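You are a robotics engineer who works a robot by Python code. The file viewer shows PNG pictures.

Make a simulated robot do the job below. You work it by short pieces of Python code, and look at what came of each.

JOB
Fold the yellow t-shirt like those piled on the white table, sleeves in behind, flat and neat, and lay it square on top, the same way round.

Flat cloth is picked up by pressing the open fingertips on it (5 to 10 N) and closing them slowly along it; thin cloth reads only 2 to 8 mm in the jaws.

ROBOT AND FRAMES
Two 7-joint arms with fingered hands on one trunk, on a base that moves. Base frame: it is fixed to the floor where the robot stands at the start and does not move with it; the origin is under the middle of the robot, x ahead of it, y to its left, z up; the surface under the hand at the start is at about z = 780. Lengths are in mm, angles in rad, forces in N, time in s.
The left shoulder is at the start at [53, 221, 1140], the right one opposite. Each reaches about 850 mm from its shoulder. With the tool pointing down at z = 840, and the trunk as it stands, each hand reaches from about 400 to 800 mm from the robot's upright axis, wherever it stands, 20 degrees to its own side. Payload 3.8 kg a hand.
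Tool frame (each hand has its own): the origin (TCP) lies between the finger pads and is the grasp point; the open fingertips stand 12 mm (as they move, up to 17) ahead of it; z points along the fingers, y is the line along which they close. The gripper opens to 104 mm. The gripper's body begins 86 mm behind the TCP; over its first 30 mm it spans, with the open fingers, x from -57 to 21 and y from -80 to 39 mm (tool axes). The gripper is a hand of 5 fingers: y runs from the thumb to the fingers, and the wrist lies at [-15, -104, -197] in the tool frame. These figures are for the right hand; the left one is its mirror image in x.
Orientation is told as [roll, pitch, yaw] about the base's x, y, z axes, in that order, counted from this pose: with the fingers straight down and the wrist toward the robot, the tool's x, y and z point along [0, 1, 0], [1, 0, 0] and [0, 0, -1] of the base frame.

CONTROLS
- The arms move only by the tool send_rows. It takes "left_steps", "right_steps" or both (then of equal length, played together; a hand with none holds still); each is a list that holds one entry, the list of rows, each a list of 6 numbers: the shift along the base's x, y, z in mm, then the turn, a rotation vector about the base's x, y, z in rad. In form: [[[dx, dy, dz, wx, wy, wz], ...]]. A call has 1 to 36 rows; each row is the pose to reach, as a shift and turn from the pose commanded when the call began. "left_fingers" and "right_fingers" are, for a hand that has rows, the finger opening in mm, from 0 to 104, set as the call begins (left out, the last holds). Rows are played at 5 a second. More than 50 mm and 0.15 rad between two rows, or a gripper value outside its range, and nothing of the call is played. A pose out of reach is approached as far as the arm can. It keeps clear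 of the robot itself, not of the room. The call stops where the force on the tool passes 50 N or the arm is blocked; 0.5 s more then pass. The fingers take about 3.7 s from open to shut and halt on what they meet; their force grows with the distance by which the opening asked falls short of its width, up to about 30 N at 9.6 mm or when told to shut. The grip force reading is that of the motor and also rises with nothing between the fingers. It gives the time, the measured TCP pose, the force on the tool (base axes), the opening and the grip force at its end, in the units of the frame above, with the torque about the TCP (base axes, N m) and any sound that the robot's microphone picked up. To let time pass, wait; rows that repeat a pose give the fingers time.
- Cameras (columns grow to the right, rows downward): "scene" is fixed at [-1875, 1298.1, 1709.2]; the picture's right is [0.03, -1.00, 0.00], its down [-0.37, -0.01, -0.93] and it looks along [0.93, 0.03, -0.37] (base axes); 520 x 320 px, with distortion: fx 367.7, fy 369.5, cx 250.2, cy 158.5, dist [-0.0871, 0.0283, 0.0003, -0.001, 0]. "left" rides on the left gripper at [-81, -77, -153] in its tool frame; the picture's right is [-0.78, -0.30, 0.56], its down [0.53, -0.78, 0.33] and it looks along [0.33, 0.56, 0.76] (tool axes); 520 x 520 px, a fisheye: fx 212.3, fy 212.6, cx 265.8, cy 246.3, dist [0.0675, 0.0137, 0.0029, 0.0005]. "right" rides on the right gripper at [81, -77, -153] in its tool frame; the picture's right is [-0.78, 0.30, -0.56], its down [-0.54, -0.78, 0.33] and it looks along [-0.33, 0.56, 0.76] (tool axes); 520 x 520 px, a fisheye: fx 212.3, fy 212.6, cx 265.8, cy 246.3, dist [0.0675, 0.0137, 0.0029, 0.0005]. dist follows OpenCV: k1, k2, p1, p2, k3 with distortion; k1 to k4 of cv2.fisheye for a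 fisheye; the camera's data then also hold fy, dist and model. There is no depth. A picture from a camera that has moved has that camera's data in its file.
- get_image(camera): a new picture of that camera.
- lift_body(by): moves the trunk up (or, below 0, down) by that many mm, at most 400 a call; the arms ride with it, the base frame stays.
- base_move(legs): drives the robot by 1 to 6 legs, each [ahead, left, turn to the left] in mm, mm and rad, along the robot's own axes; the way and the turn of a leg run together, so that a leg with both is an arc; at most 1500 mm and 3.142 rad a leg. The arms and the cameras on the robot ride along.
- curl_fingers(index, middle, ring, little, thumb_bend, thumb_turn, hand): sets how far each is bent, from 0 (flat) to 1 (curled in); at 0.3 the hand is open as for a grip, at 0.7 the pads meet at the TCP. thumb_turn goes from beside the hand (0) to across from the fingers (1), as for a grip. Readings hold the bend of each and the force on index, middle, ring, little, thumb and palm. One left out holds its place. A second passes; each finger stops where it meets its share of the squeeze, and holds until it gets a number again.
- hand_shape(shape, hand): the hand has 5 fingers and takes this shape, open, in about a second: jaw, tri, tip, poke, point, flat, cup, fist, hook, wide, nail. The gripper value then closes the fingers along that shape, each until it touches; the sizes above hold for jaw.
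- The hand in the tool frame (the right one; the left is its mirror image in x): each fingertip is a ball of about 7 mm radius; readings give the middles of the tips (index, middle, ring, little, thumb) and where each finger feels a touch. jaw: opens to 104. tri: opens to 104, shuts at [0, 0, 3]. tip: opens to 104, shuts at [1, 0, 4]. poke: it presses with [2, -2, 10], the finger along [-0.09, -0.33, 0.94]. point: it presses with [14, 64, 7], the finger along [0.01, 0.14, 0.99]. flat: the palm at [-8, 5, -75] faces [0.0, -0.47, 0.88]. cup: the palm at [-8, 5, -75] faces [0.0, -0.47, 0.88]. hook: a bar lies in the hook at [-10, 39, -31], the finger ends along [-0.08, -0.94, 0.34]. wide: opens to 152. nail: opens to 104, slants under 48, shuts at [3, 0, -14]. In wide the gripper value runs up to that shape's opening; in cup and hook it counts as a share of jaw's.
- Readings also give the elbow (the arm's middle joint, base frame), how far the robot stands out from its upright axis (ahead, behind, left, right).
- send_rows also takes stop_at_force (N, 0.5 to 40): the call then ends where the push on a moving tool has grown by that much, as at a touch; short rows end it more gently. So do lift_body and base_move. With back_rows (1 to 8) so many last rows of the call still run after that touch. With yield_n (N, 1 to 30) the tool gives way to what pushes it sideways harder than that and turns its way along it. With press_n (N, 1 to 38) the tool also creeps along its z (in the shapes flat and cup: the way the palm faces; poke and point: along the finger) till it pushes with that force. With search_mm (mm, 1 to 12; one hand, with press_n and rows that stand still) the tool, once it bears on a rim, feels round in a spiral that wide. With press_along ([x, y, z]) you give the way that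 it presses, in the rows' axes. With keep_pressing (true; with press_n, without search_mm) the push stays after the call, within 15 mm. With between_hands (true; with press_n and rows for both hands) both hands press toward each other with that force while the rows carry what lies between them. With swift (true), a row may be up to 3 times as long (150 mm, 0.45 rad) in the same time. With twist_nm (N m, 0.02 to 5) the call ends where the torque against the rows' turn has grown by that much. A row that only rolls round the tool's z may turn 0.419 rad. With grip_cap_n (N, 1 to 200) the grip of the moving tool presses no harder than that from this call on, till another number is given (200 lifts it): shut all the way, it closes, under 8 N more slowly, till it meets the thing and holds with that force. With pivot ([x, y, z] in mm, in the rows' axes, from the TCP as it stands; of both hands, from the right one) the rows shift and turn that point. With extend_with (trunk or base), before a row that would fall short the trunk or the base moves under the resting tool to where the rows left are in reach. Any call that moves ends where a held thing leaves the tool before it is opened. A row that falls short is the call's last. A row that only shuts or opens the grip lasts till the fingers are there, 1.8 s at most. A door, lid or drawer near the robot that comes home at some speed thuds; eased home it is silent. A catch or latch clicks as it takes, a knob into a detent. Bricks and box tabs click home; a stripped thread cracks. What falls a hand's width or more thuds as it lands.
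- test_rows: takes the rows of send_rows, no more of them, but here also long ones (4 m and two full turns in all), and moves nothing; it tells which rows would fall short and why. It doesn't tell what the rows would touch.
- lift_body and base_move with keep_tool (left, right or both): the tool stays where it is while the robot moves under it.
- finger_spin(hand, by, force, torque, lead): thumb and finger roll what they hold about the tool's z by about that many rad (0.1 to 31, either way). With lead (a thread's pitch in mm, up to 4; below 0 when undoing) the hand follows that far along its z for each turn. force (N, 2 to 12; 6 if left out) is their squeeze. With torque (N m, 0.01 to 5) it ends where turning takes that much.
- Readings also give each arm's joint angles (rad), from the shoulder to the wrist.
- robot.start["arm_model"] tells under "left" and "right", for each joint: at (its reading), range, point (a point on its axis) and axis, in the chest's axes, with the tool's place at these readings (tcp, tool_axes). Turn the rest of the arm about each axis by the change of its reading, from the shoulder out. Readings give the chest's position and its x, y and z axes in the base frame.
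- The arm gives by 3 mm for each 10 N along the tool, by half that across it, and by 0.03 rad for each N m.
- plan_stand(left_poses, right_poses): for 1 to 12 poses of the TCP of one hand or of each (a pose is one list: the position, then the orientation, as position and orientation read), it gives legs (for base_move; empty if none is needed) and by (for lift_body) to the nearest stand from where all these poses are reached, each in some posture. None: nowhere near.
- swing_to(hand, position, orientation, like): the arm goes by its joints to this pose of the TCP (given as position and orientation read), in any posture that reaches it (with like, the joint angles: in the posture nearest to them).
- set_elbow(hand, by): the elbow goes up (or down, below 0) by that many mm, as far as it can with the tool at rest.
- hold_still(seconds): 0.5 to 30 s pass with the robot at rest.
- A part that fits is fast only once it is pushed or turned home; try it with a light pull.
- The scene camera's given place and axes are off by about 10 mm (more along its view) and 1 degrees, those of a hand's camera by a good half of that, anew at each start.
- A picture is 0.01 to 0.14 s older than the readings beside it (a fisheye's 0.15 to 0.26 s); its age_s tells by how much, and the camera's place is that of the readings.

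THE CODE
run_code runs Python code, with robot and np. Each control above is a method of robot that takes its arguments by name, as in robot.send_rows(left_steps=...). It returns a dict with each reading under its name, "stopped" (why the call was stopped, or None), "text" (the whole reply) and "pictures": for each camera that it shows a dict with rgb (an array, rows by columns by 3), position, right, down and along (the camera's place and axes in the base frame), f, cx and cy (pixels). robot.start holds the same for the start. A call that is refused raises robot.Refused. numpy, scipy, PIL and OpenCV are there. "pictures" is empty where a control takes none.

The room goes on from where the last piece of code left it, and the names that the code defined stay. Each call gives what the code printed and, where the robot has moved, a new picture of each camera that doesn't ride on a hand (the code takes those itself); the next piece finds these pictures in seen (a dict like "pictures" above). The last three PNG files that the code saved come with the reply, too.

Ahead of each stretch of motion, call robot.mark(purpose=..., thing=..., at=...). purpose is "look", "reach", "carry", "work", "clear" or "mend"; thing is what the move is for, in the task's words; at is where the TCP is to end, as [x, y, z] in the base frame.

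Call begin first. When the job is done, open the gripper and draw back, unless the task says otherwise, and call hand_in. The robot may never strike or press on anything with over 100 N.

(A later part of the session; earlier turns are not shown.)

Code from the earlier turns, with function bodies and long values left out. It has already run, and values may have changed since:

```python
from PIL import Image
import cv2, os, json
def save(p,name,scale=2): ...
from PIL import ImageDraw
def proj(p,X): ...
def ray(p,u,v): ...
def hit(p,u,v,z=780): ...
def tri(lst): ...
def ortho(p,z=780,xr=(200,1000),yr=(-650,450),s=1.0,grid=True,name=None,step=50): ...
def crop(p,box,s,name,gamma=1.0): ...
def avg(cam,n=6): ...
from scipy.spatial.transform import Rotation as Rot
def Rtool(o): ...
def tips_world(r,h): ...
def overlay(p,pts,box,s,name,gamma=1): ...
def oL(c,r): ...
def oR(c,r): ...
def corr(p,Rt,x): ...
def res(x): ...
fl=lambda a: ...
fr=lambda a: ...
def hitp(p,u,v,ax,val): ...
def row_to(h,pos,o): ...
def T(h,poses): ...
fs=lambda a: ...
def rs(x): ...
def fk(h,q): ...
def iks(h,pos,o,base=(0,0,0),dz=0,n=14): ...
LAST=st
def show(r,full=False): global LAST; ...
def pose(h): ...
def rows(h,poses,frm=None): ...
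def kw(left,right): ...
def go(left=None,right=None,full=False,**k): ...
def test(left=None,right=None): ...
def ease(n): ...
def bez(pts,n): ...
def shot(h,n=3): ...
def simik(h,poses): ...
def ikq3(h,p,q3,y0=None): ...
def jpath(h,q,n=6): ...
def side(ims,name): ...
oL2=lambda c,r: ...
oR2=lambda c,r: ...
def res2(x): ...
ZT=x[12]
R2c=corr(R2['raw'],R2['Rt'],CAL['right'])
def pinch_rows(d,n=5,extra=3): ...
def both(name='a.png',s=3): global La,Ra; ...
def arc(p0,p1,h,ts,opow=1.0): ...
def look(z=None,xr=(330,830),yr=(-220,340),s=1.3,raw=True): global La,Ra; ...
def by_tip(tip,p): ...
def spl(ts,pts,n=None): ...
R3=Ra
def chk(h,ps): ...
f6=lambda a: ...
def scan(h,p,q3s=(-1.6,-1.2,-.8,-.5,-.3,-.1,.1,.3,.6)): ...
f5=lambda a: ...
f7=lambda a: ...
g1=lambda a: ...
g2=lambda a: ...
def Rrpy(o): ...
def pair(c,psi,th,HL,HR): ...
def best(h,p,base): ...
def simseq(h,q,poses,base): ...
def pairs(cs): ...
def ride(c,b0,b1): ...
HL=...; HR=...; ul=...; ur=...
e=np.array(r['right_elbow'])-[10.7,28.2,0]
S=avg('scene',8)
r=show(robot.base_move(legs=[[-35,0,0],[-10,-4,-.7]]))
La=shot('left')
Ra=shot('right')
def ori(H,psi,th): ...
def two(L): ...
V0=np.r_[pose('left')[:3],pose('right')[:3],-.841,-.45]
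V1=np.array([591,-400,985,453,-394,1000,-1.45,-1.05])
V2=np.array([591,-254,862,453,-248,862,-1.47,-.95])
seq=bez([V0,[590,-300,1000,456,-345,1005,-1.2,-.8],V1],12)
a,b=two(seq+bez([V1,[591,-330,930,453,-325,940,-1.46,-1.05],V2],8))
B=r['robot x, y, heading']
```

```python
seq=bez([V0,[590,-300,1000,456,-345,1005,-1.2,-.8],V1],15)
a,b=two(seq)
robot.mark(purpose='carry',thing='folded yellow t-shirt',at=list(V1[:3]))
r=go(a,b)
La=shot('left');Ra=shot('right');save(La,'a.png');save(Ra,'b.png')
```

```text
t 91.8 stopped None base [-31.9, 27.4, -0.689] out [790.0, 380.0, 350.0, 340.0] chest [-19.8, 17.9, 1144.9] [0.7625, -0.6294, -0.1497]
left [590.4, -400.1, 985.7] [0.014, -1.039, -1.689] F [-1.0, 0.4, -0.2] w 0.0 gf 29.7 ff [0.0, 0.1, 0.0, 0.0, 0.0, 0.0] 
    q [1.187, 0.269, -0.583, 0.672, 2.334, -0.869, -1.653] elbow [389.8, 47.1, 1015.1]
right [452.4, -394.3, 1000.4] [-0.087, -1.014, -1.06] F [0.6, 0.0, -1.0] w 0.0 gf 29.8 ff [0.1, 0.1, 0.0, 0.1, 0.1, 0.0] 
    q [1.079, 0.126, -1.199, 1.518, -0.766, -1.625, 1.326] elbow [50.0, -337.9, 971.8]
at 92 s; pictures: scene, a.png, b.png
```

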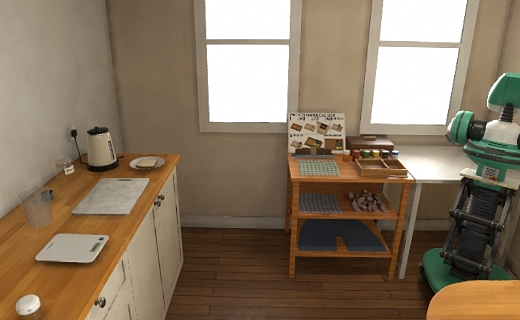

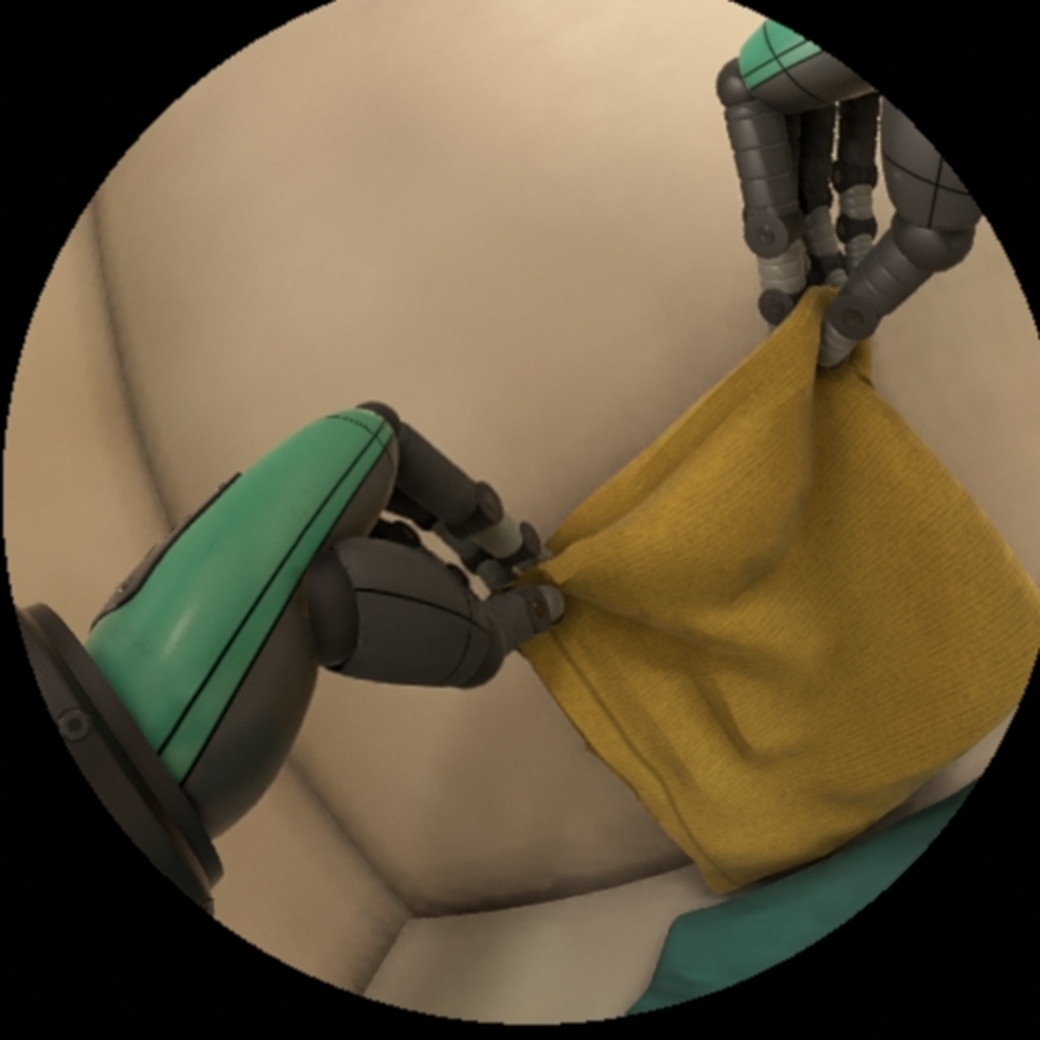

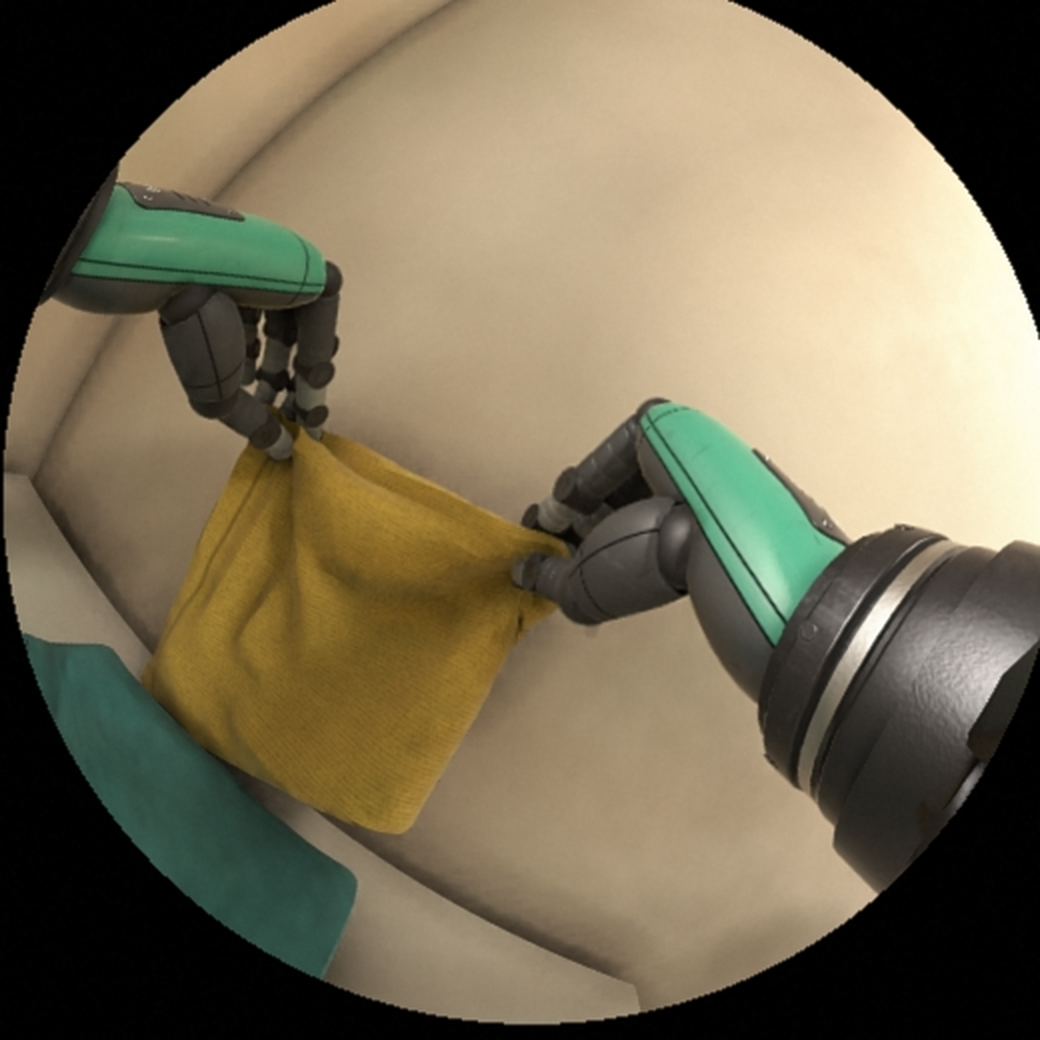

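```python
print('hem low',tri([(La,716/2,895/2),(Ra,140/2,680/2)]))
print('teal corner',tri([(La,678/2,915/2),(Ra,108/2,646/2)]))
print('fold low',[hitp(Ra,402/2,832/2,1,yy).round() for yy in(-370,-385,-400,-415)])
print('mid low',[hitp(La,880/2,818/2,1,yy).round() for yy in(-370,-385,-400,-415)])
print('pleat',tri([(La,748/2,755/2),(Ra,240/2,630/2)]))
print('teal near corner',[hit(Ra,357/2,878/2,zz).round() for zz in(805,812,820)])
print('wall foot',[hit(La,*np.array(a)/2,779).round() for a in[(412,917),(690,866)]], La['position'],Ra['position'])
def vview(p,y,xr=(380,700),zr=(780,1040),s=2.2):
    xs=xr[1]-np.arange(int((xr[1]-xr[0])*s))/s;zs=zr[1]-np.arange(int((zr[1]-zr[0])*s))/s
    X,Z=np.meshgrid(xs,zs);uv=proj(p,np.stack([X,np.full_like(X,y),Z],-1)).astype(np.float32)
    im=Image.fromarray(cv2.remap(p['rgb'],uv[...,0],uv[...,1],cv2.INTER_CUBIC));d=ImageDraw.Draw(im,'RGBA')
    for x in range(xr[0],xr[1],20):c=(xr[1]-x)*s;d.line([(c,0),(c,im.height)],fill=(0,0,255,70));d.text((c+2,2),str(x),fill=(255,0,0,255))
    for z in range(zr[0],zr[1],20):c=(zr[1]-z)*s;d.line([(0,c),(im.width,c)],fill=(0,0,255,70));d.text((2,c),str(z),fill=(255,0,0,255))
    return im
side([vview(La,-392),vview(Ra,-392)],'a.png')
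```

```text
hem low (array([ 608.147, -407.17 ,  779.744]), [5.2, 5.2])
teal corner (array([ 618.48 , -379.801,  807.79 ]), [6.3, 6.3])
fold low [array([ 425., -370.,  856.]), array([ 423., -385.,  843.]), array([ 421., -400.,  830.]), array([ 418., -415.,  817.])]
mid low [array([ 517., -370.,  840.]), array([ 516., -385.,  821.]), array([ 514., -400.,  802.]), array([ 512., -415.,  783.])]
pleat (array([ 552.523, -391.892,  876.53 ]), [3.8, 3.8])
teal near corner [array([ 427., -377.,  805.]), array([ 427., -371.,  812.]), array([ 428., -364.,  820.])]
wall foot [array([ 864., -444.,  779.]), array([ 622., -440.,  779.])] [ 531.14  -243.381 1002.436] [ 449.01  -194.006 1006.03 ]
at 92 s; pictures: a.png
```

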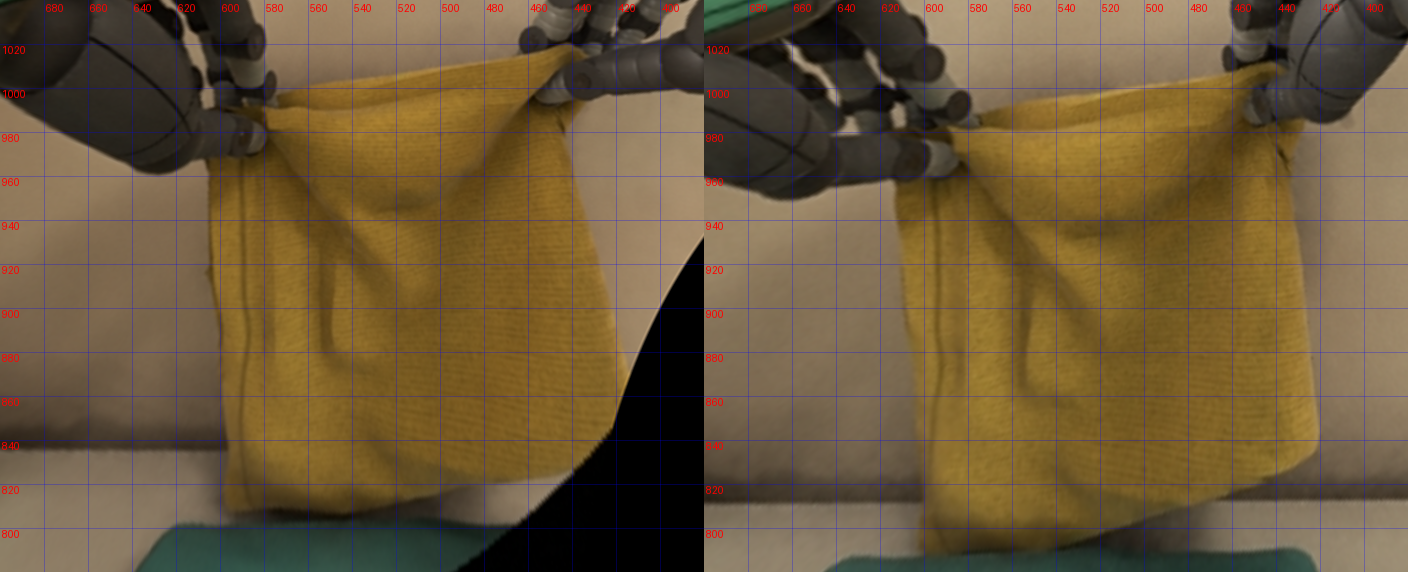

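```python
La=shot('left',8);Ra=shot('right',8)
crop(La,(250,290,480,480),5,'a.png',.7)
crop(Ra,(50,240,280,450),5,'b.png',.7)
```

```text
at 92 s; pictures: a.png, b.png
```

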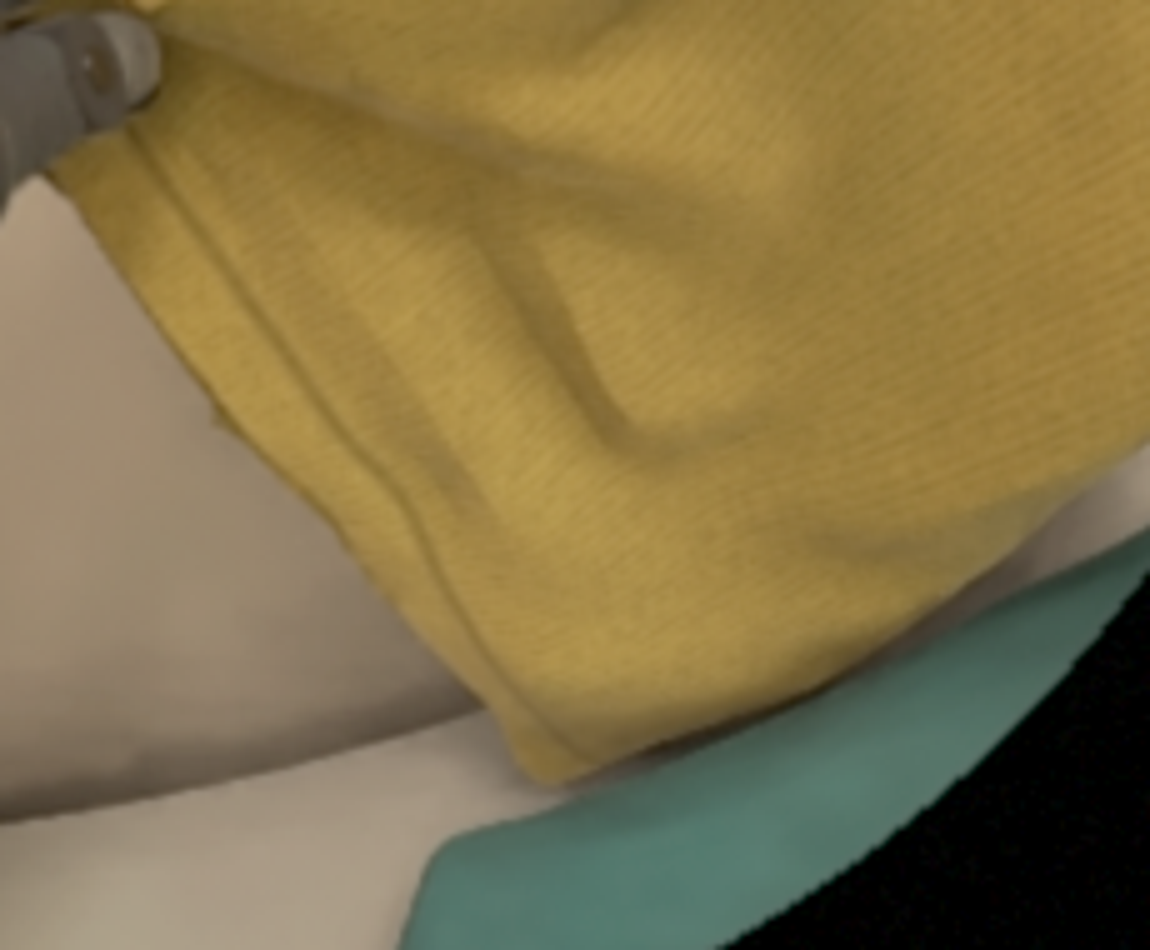

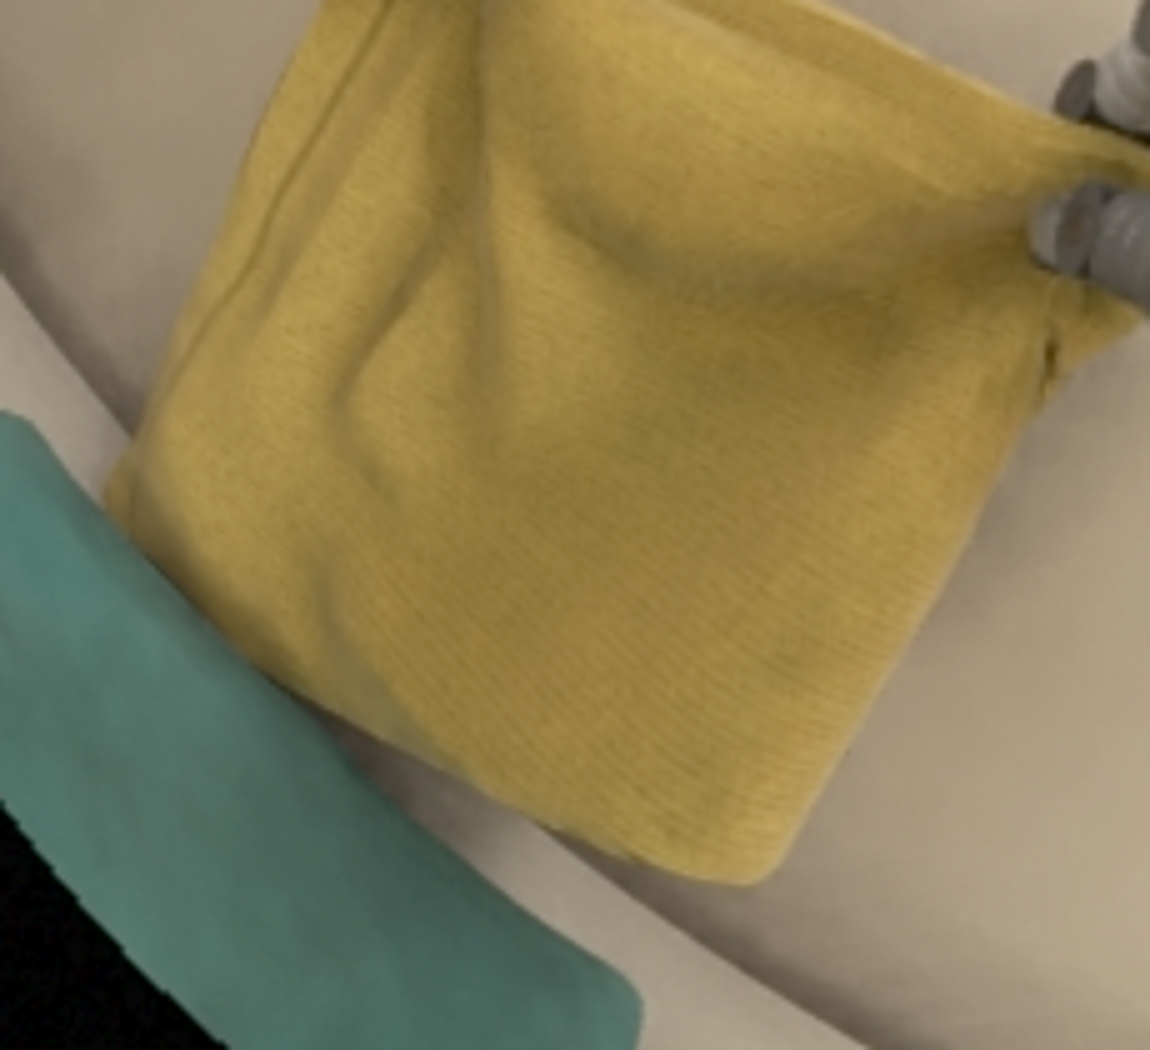

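```python
Va=np.r_[pose('left')[:3],pose('right')[:3],-1.45,-1.05]
Vb=np.array([596,-200,1035,457,-195,1040,-1.47,-1.0])
seq=bez([Va,Va+[0,0,70,0,0,55,0,0],Vb+[0,-90,10,0,-90,10,0,0],Vb],14)
a,b=two(seq);chk('left',a);chk('right',b);test(a,b)
B=LAST['robot x, y, heading']
for h,pp in(('left',a),('right',b)):
    o=simseq(h,np.array(LAST[h+'_joint angles']),pp,B)
    for k in o[1::3]:print(h,k[0].round(2),*k[1:])
robot.mark(purpose='mend',thing='folded yellow t-shirt, fallen side flap',at=list(Vb[:3]))
r=go(a,b)
La=shot('left');Ra=shot('right');save(La,'a.png');save(Ra,'b.png')
side([vview(La,-200,zr=(780,1080)),vview(Ra,-200,zr=(780,1080))],'c.png')
```

```text
left max step [23.197  0.008]
right max step [23.096  0.007]
every row is in reach
left [ 1.19  0.3  -0.6   0.73  2.32 -0.85 -1.59] [ 395.   53. 1018.] 0.0 0.0
left [ 1.16  0.42 -0.62  0.92  2.31 -0.81 -1.45] [ 406.   86. 1015.] 0.0 0.0
left [ 1.07  0.6  -0.6   1.14  2.33 -0.81 -1.34] [ 413.  144. 1008.] 0.0 0.0
left [ 0.94  0.77 -0.52  1.3   2.39 -0.85 -1.32] [ 409.  202. 1004.] 0.0 0.0
left [ 0.83  0.88 -0.44  1.38  2.46 -0.89 -1.34] [ 401.  238. 1003.] 0.0 0.0
right [ 1.09  0.12 -1.19  1.54 -0.76 -1.64  1.3 ] [  54. -340.  976.] 0.0 0.0
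right [ 1.12  0.06 -1.18  1.55 -0.76 -1.7   1.24] [  68. -329.  983.] 0.0 0.0
right [ 1.13 -0.08 -1.22  1.52 -0.79 -1.81  1.21] [  92. -297.  987.] 0.0 0.0
right [ 1.12 -0.24 -1.27  1.44 -0.83 -1.91  1.21] [ 112. -253.  991.] 0.0 0.0
right [ 1.11 -0.35 -1.31  1.35 -0.85 -1.96  1.22] [ 122. -221.  995.] 0.0 0.0
t 95.1 stopped None base [-31.9, 27.4, -0.689] out [670.0, 380.0, 510.0, 340.0] chest [-19.7, 18.1, 1144.8] [0.7625, -0.6294, -0.1498]
left [595.1, -200.3, 1035.3] [-0.021, -0.991, -1.689] F [-0.9, 0.2, -0.5] w 0.0 gf 30.7 ff [0.0, 0.0, 0.0, 0.0, 0.0, 0.0] 
    q [0.843, 0.885, -0.466, 1.377, 2.48, -0.885, -1.349] elbow [402.1, 238.9, 1005.9]
right [456.8, -194.7, 1040.8] [-0.045, -0.975, -1.112] F [0.4, -0.2, -0.5] w 0.0 gf 30.2 ff [0.0, 0.0, 0.0, 0.1, 0.1, 0.0] 
    q [1.203, -0.33, -1.384, 1.356, -0.73, -2.009, 1.285] elbow [127.8, -233.0, 1012.0]
at 96 s; pictures: scene, a.png, b.png, c.png
```

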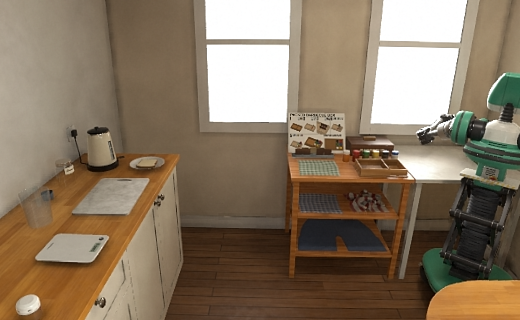

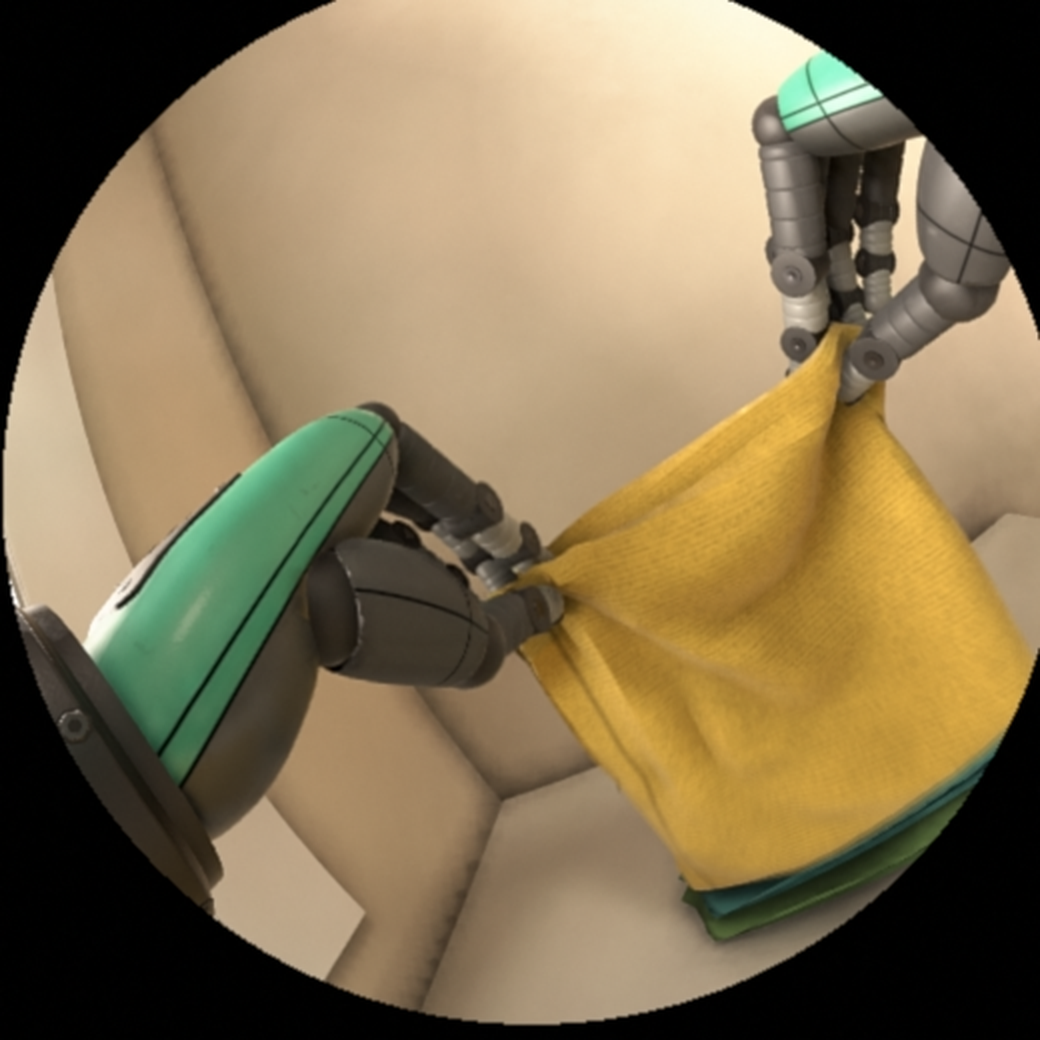

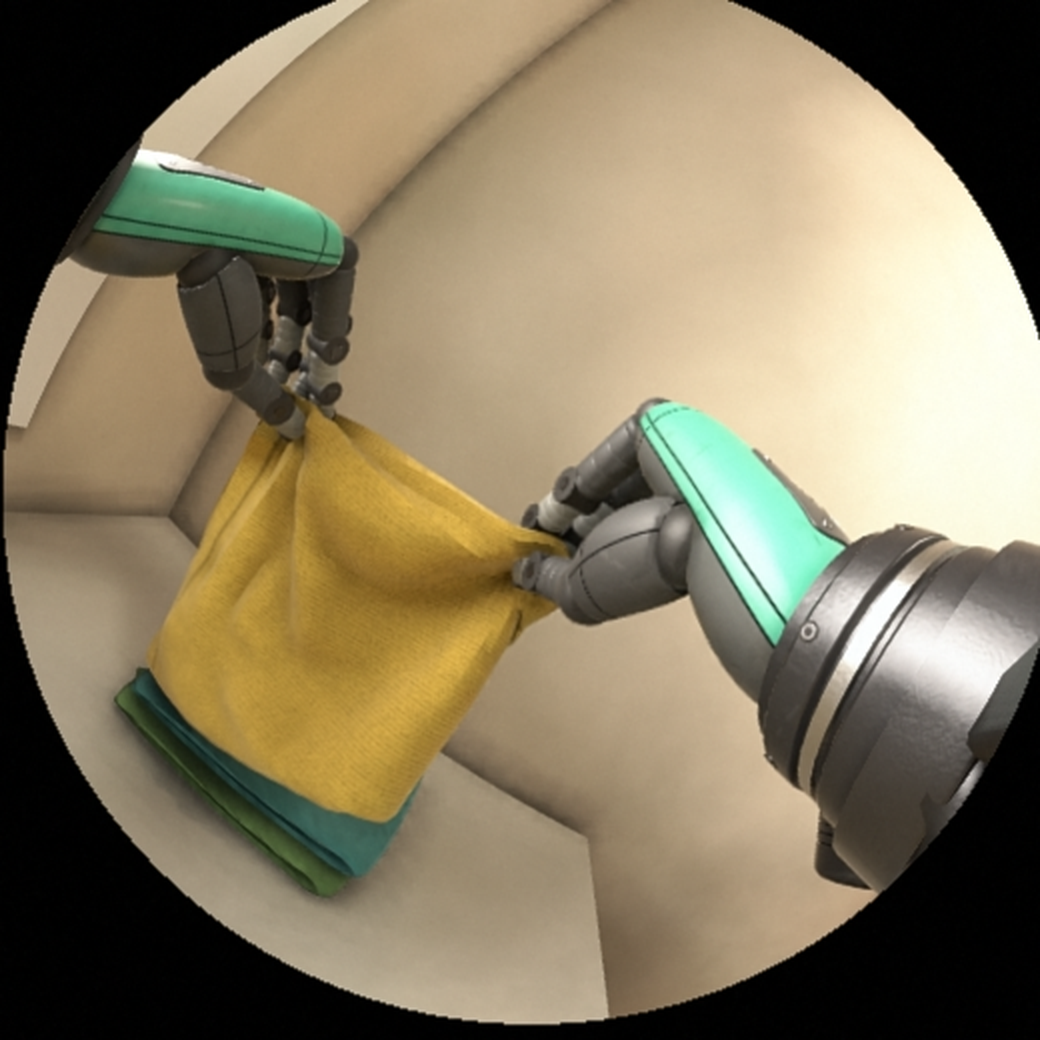

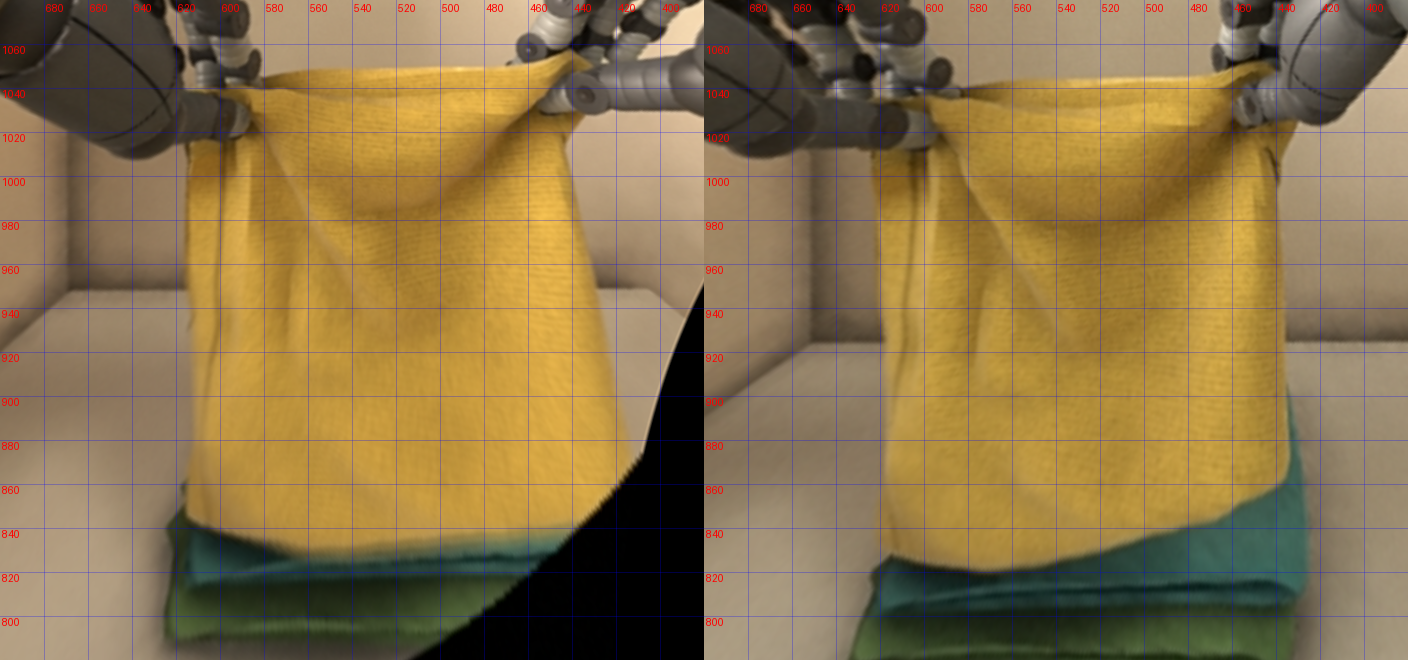

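```python
Va=np.r_[pose('left')[:3],pose('right')[:3],-1.47,-1.0]
W=[Va,[592,-232,997,453,-228,1012,-1.47,-1.0],[589,-295,966,450,-292,990,-1.48,-1.0],[588,-365,957,449,-363,981,-1.48,-1.0],[588,-388,951,449,-387,975,-1.48,-1.02]]
seq=spl([0,5,11,18,22],W)
a,b=two(seq);chk('left',a);chk('right',b);test(a,b)
for k in simseq('right',np.array(LAST['right_joint angles']),b,B)[1::4]:print(k[0].round(2),*k[1:])
```

```text
left max step [12.523  0.007]
right max step [12.051  0.007]
every row is in reach
[ 1.18 -0.29 -1.39  1.37 -0.73 -2.    1.3 ] [ 124. -241. 1004.] 0.0 0.0
[ 1.15 -0.2  -1.39  1.42 -0.73 -1.96  1.33] [ 111. -263.  993.] 0.0 0.0
[ 1.14 -0.09 -1.38  1.46 -0.71 -1.91  1.37] [  95. -290.  986.] 0.0 0.0
[ 1.14  0.   -1.35  1.49 -0.69 -1.84  1.39] [  79. -315.  984.] 0.0 0.0
[ 1.14  0.08 -1.32  1.5  -0.67 -1.77  1.41] [  66. -334.  984.] 0.0 0.0
[ 1.14  0.13 -1.32  1.48 -0.67 -1.72  1.44] [  57. -344.  984.] 0.0 0.0
at 96 s; pictures: scene
```

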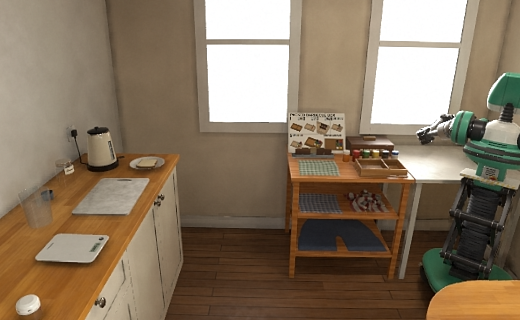

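```python
robot.mark(purpose='mend',thing='folded yellow t-shirt, trail the fallen flap in behind',at=[588,-388,951])
r=go(a,b)
La=shot('left');Ra=shot('right');save(La,'a.png');save(Ra,'b.png')
side([ortho(La,z=820,xr=(380,700),yr=(-460,-180),s=2.3,step=20),ortho(Ra,z=820,xr=(380,700),yr=(-460,-180),s=2.3,step=20)],'c.png')
```

```text
t 100.9 stopped None base [-31.9, 27.4, -0.689] out [780.0, 380.0, 350.0, 340.0] chest [-19.7, 18.0, 1144.7] [0.7625, -0.6294, -0.1499]
left [587.8, -387.7, 950.7] [-0.012, -1.005, -1.705] F [-1.3, 0.4, 0.1] w 0.0 gf 30.4 ff [0.0, 0.1, 0.0, 0.0, 0.1, 0.0] 
    q [1.178, 0.251, -0.559, 0.579, 2.309, -0.962, -1.693] elbow [387.0, 43.0, 1012.1]
right [449.5, -386.8, 974.8] [-0.063, -0.981, -1.114] F [0.6, 0.1, -0.7] w 0.0 gf 29.6 ff [0.0, 0.0, 0.0, 0.1, 0.1, 0.1] 
    q [1.147, 0.124, -1.325, 1.477, -0.656, -1.723, 1.438] elbow [57.8, -343.0, 986.0]
at 102 s; pictures: scene, a.png, b.png, c.png
```

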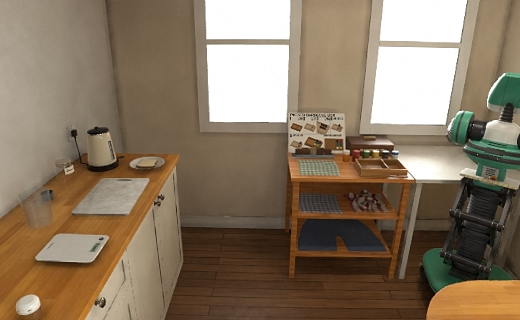

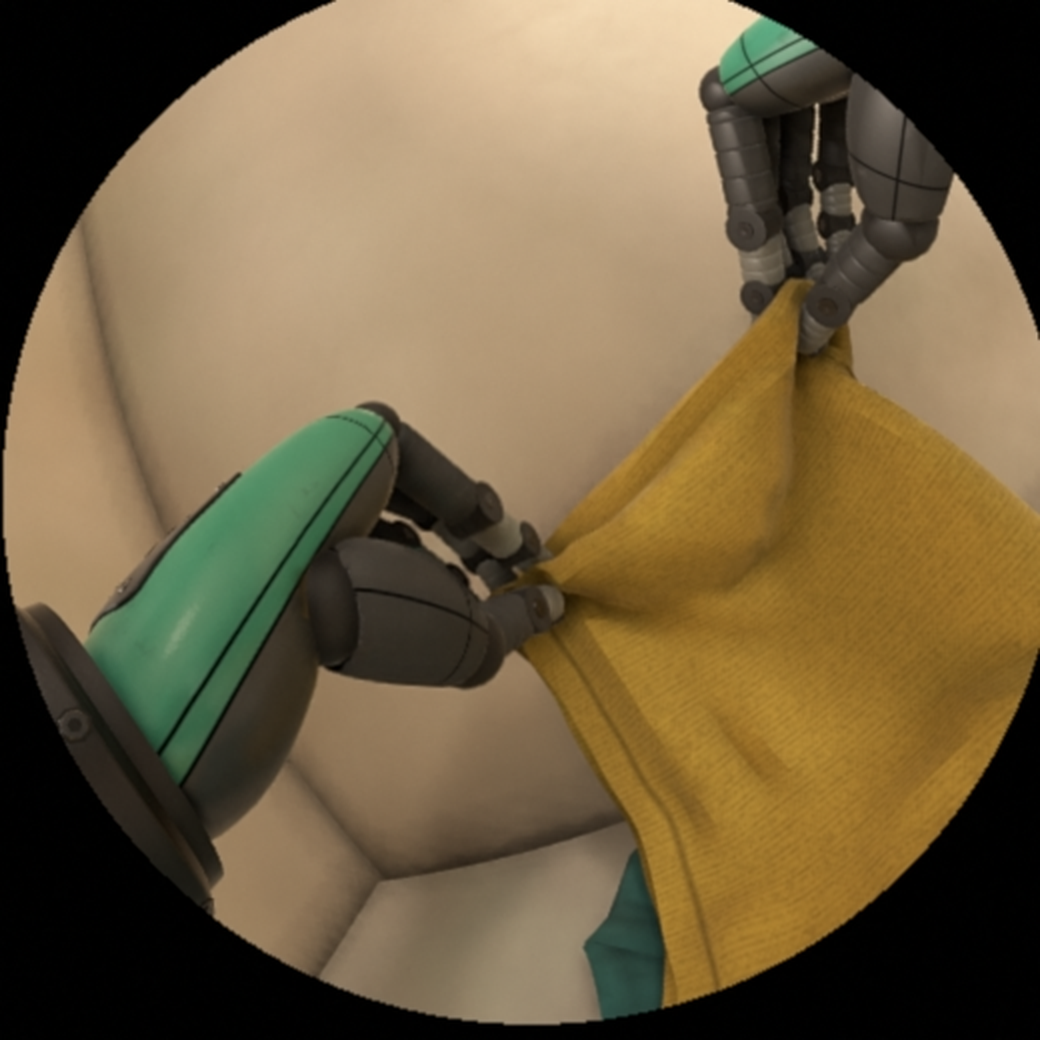

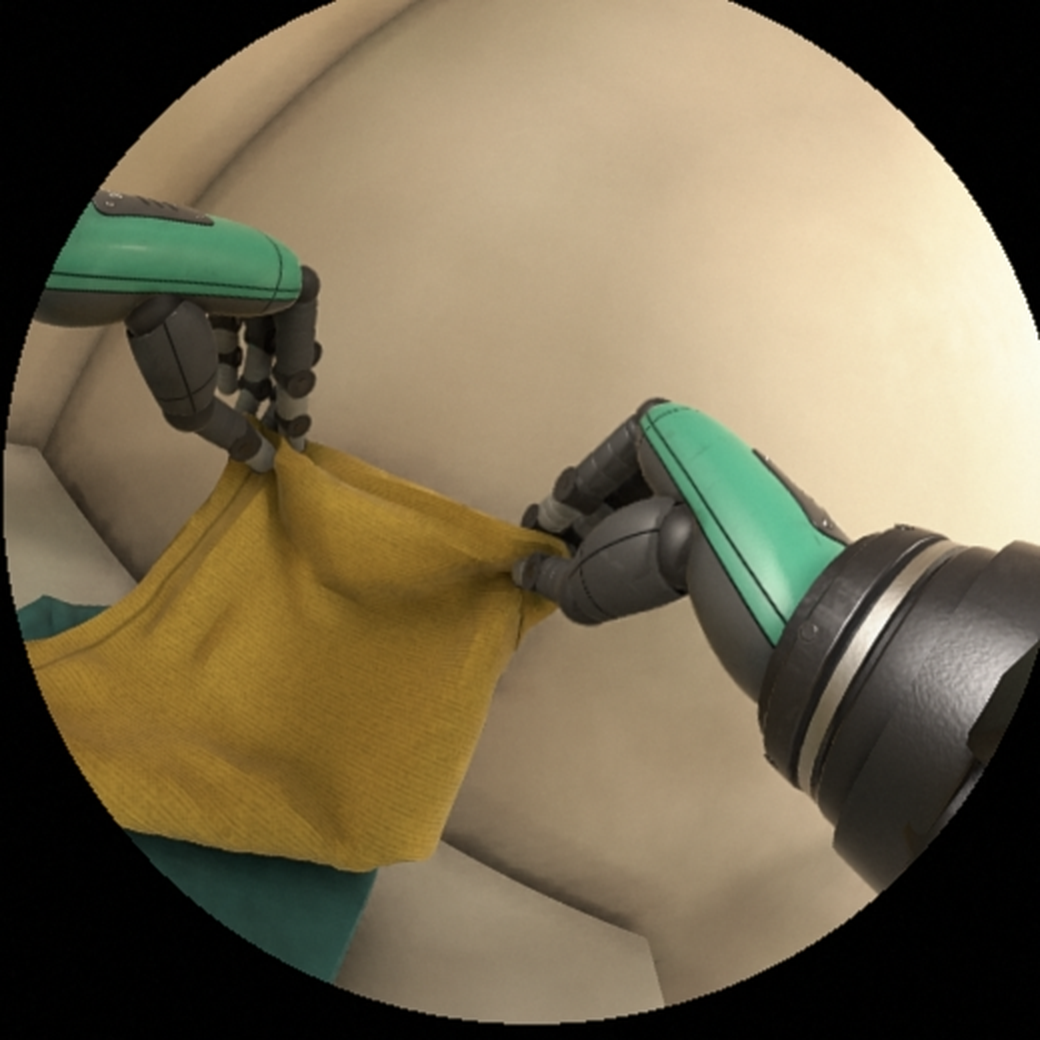

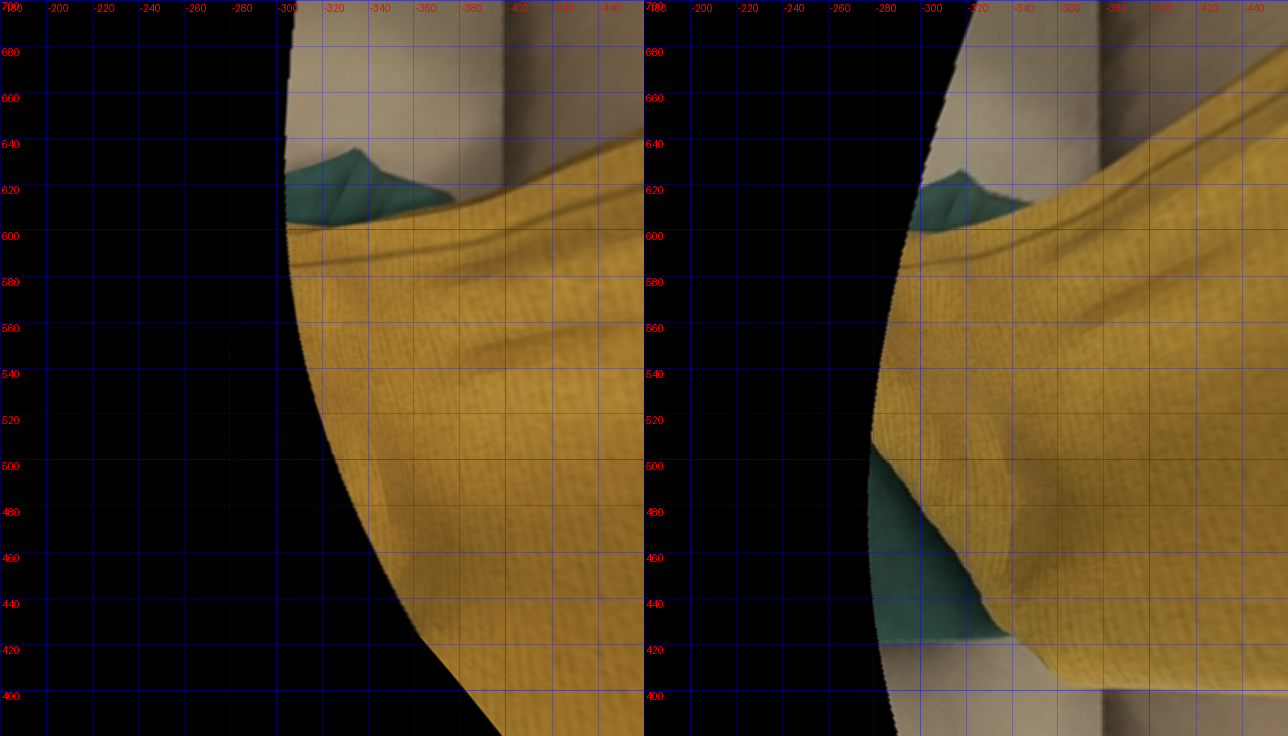

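```python
Va=np.r_[pose('left')[:3],pose('right')[:3],-1.48,-1.02]
W=[Va,[592,-408,970,453,-407,984,-1.48,-1.03],[593,-406,938,454,-404,958,-1.48,-1.03]]
seq=spl([0,6,12],W)
a,b=two(seq);test(a,b)
for k in simseq('right',np.array(LAST['right_joint angles']),b,B)[1::4]:print(k[0].round(2),*k[1:])
robot.mark(purpose='mend',thing='folded yellow t-shirt, trail the fallen flap in behind',at=[593,-406,938])
r=go(a,b)
La=shot('left');Ra=shot('right');save(La,'a.png');save(Ra,'b.png')
side([ortho(La,z=820,xr=(380,700),yr=(-460,-180),s=2.3,step=20),ortho(Ra,z=820,xr=(380,700),yr=(-460,-180),s=2.3,step=20)],'c.png')
```

```text
left hand would fall short: row 10, 11, 12 (row 10: the arm is stretched; short by 5.0 mm and 0.0 rad; the last pose is in reach with the trunk moved by -100.0 mm; with extend_with the robot looks for a place from which the rows are in reach)
[ 1.16  0.14 -1.32  1.48 -0.65 -1.7   1.44] [  57. -349.  989.] 0.0 0.0
[ 1.17  0.15 -1.31  1.47 -0.65 -1.68  1.44] [  56. -352.  992.] 0.0 0.0
[ 1.15  0.15 -1.33  1.44 -0.66 -1.68  1.47] [  55. -349.  987.] 0.0 0.0
t 106.7 stopped None base [-31.9, 27.4, -0.689] out [800.0, 380.0, 320.0, 340.0] chest [-19.5, 17.3, 1144.4] [0.7625, -0.6293, -0.1505]
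left [592.2, -407.4, 959.7] [-0.007, -1.014, -1.707] F [-0.8, 0.4, -0.1] w 0.0 gf 29.9 ff [0.0, 0.0, 0.1, 0.0, 0.0, 0.0] 
    q [1.396, 0.101, -0.574, 0.134, 2.375, -1.087, -1.857] elbow [379.9, -8.1, 1068.8]
right [453.5, -406.5, 971.1] [-0.068, -1.003, -1.099] F [0.0, 0.0, -0.3] w 0.0 gf 30.0 ff [0.0, 0.1, 0.1, 0.0, 0.1, 0.0] 
    q [1.147, 0.15, -1.319, 1.447, -0.67, -1.665, 1.463] elbow [53.2, -349.1, 985.1]
at 108 s; pictures: scene, a.png, b.png, c.png
```

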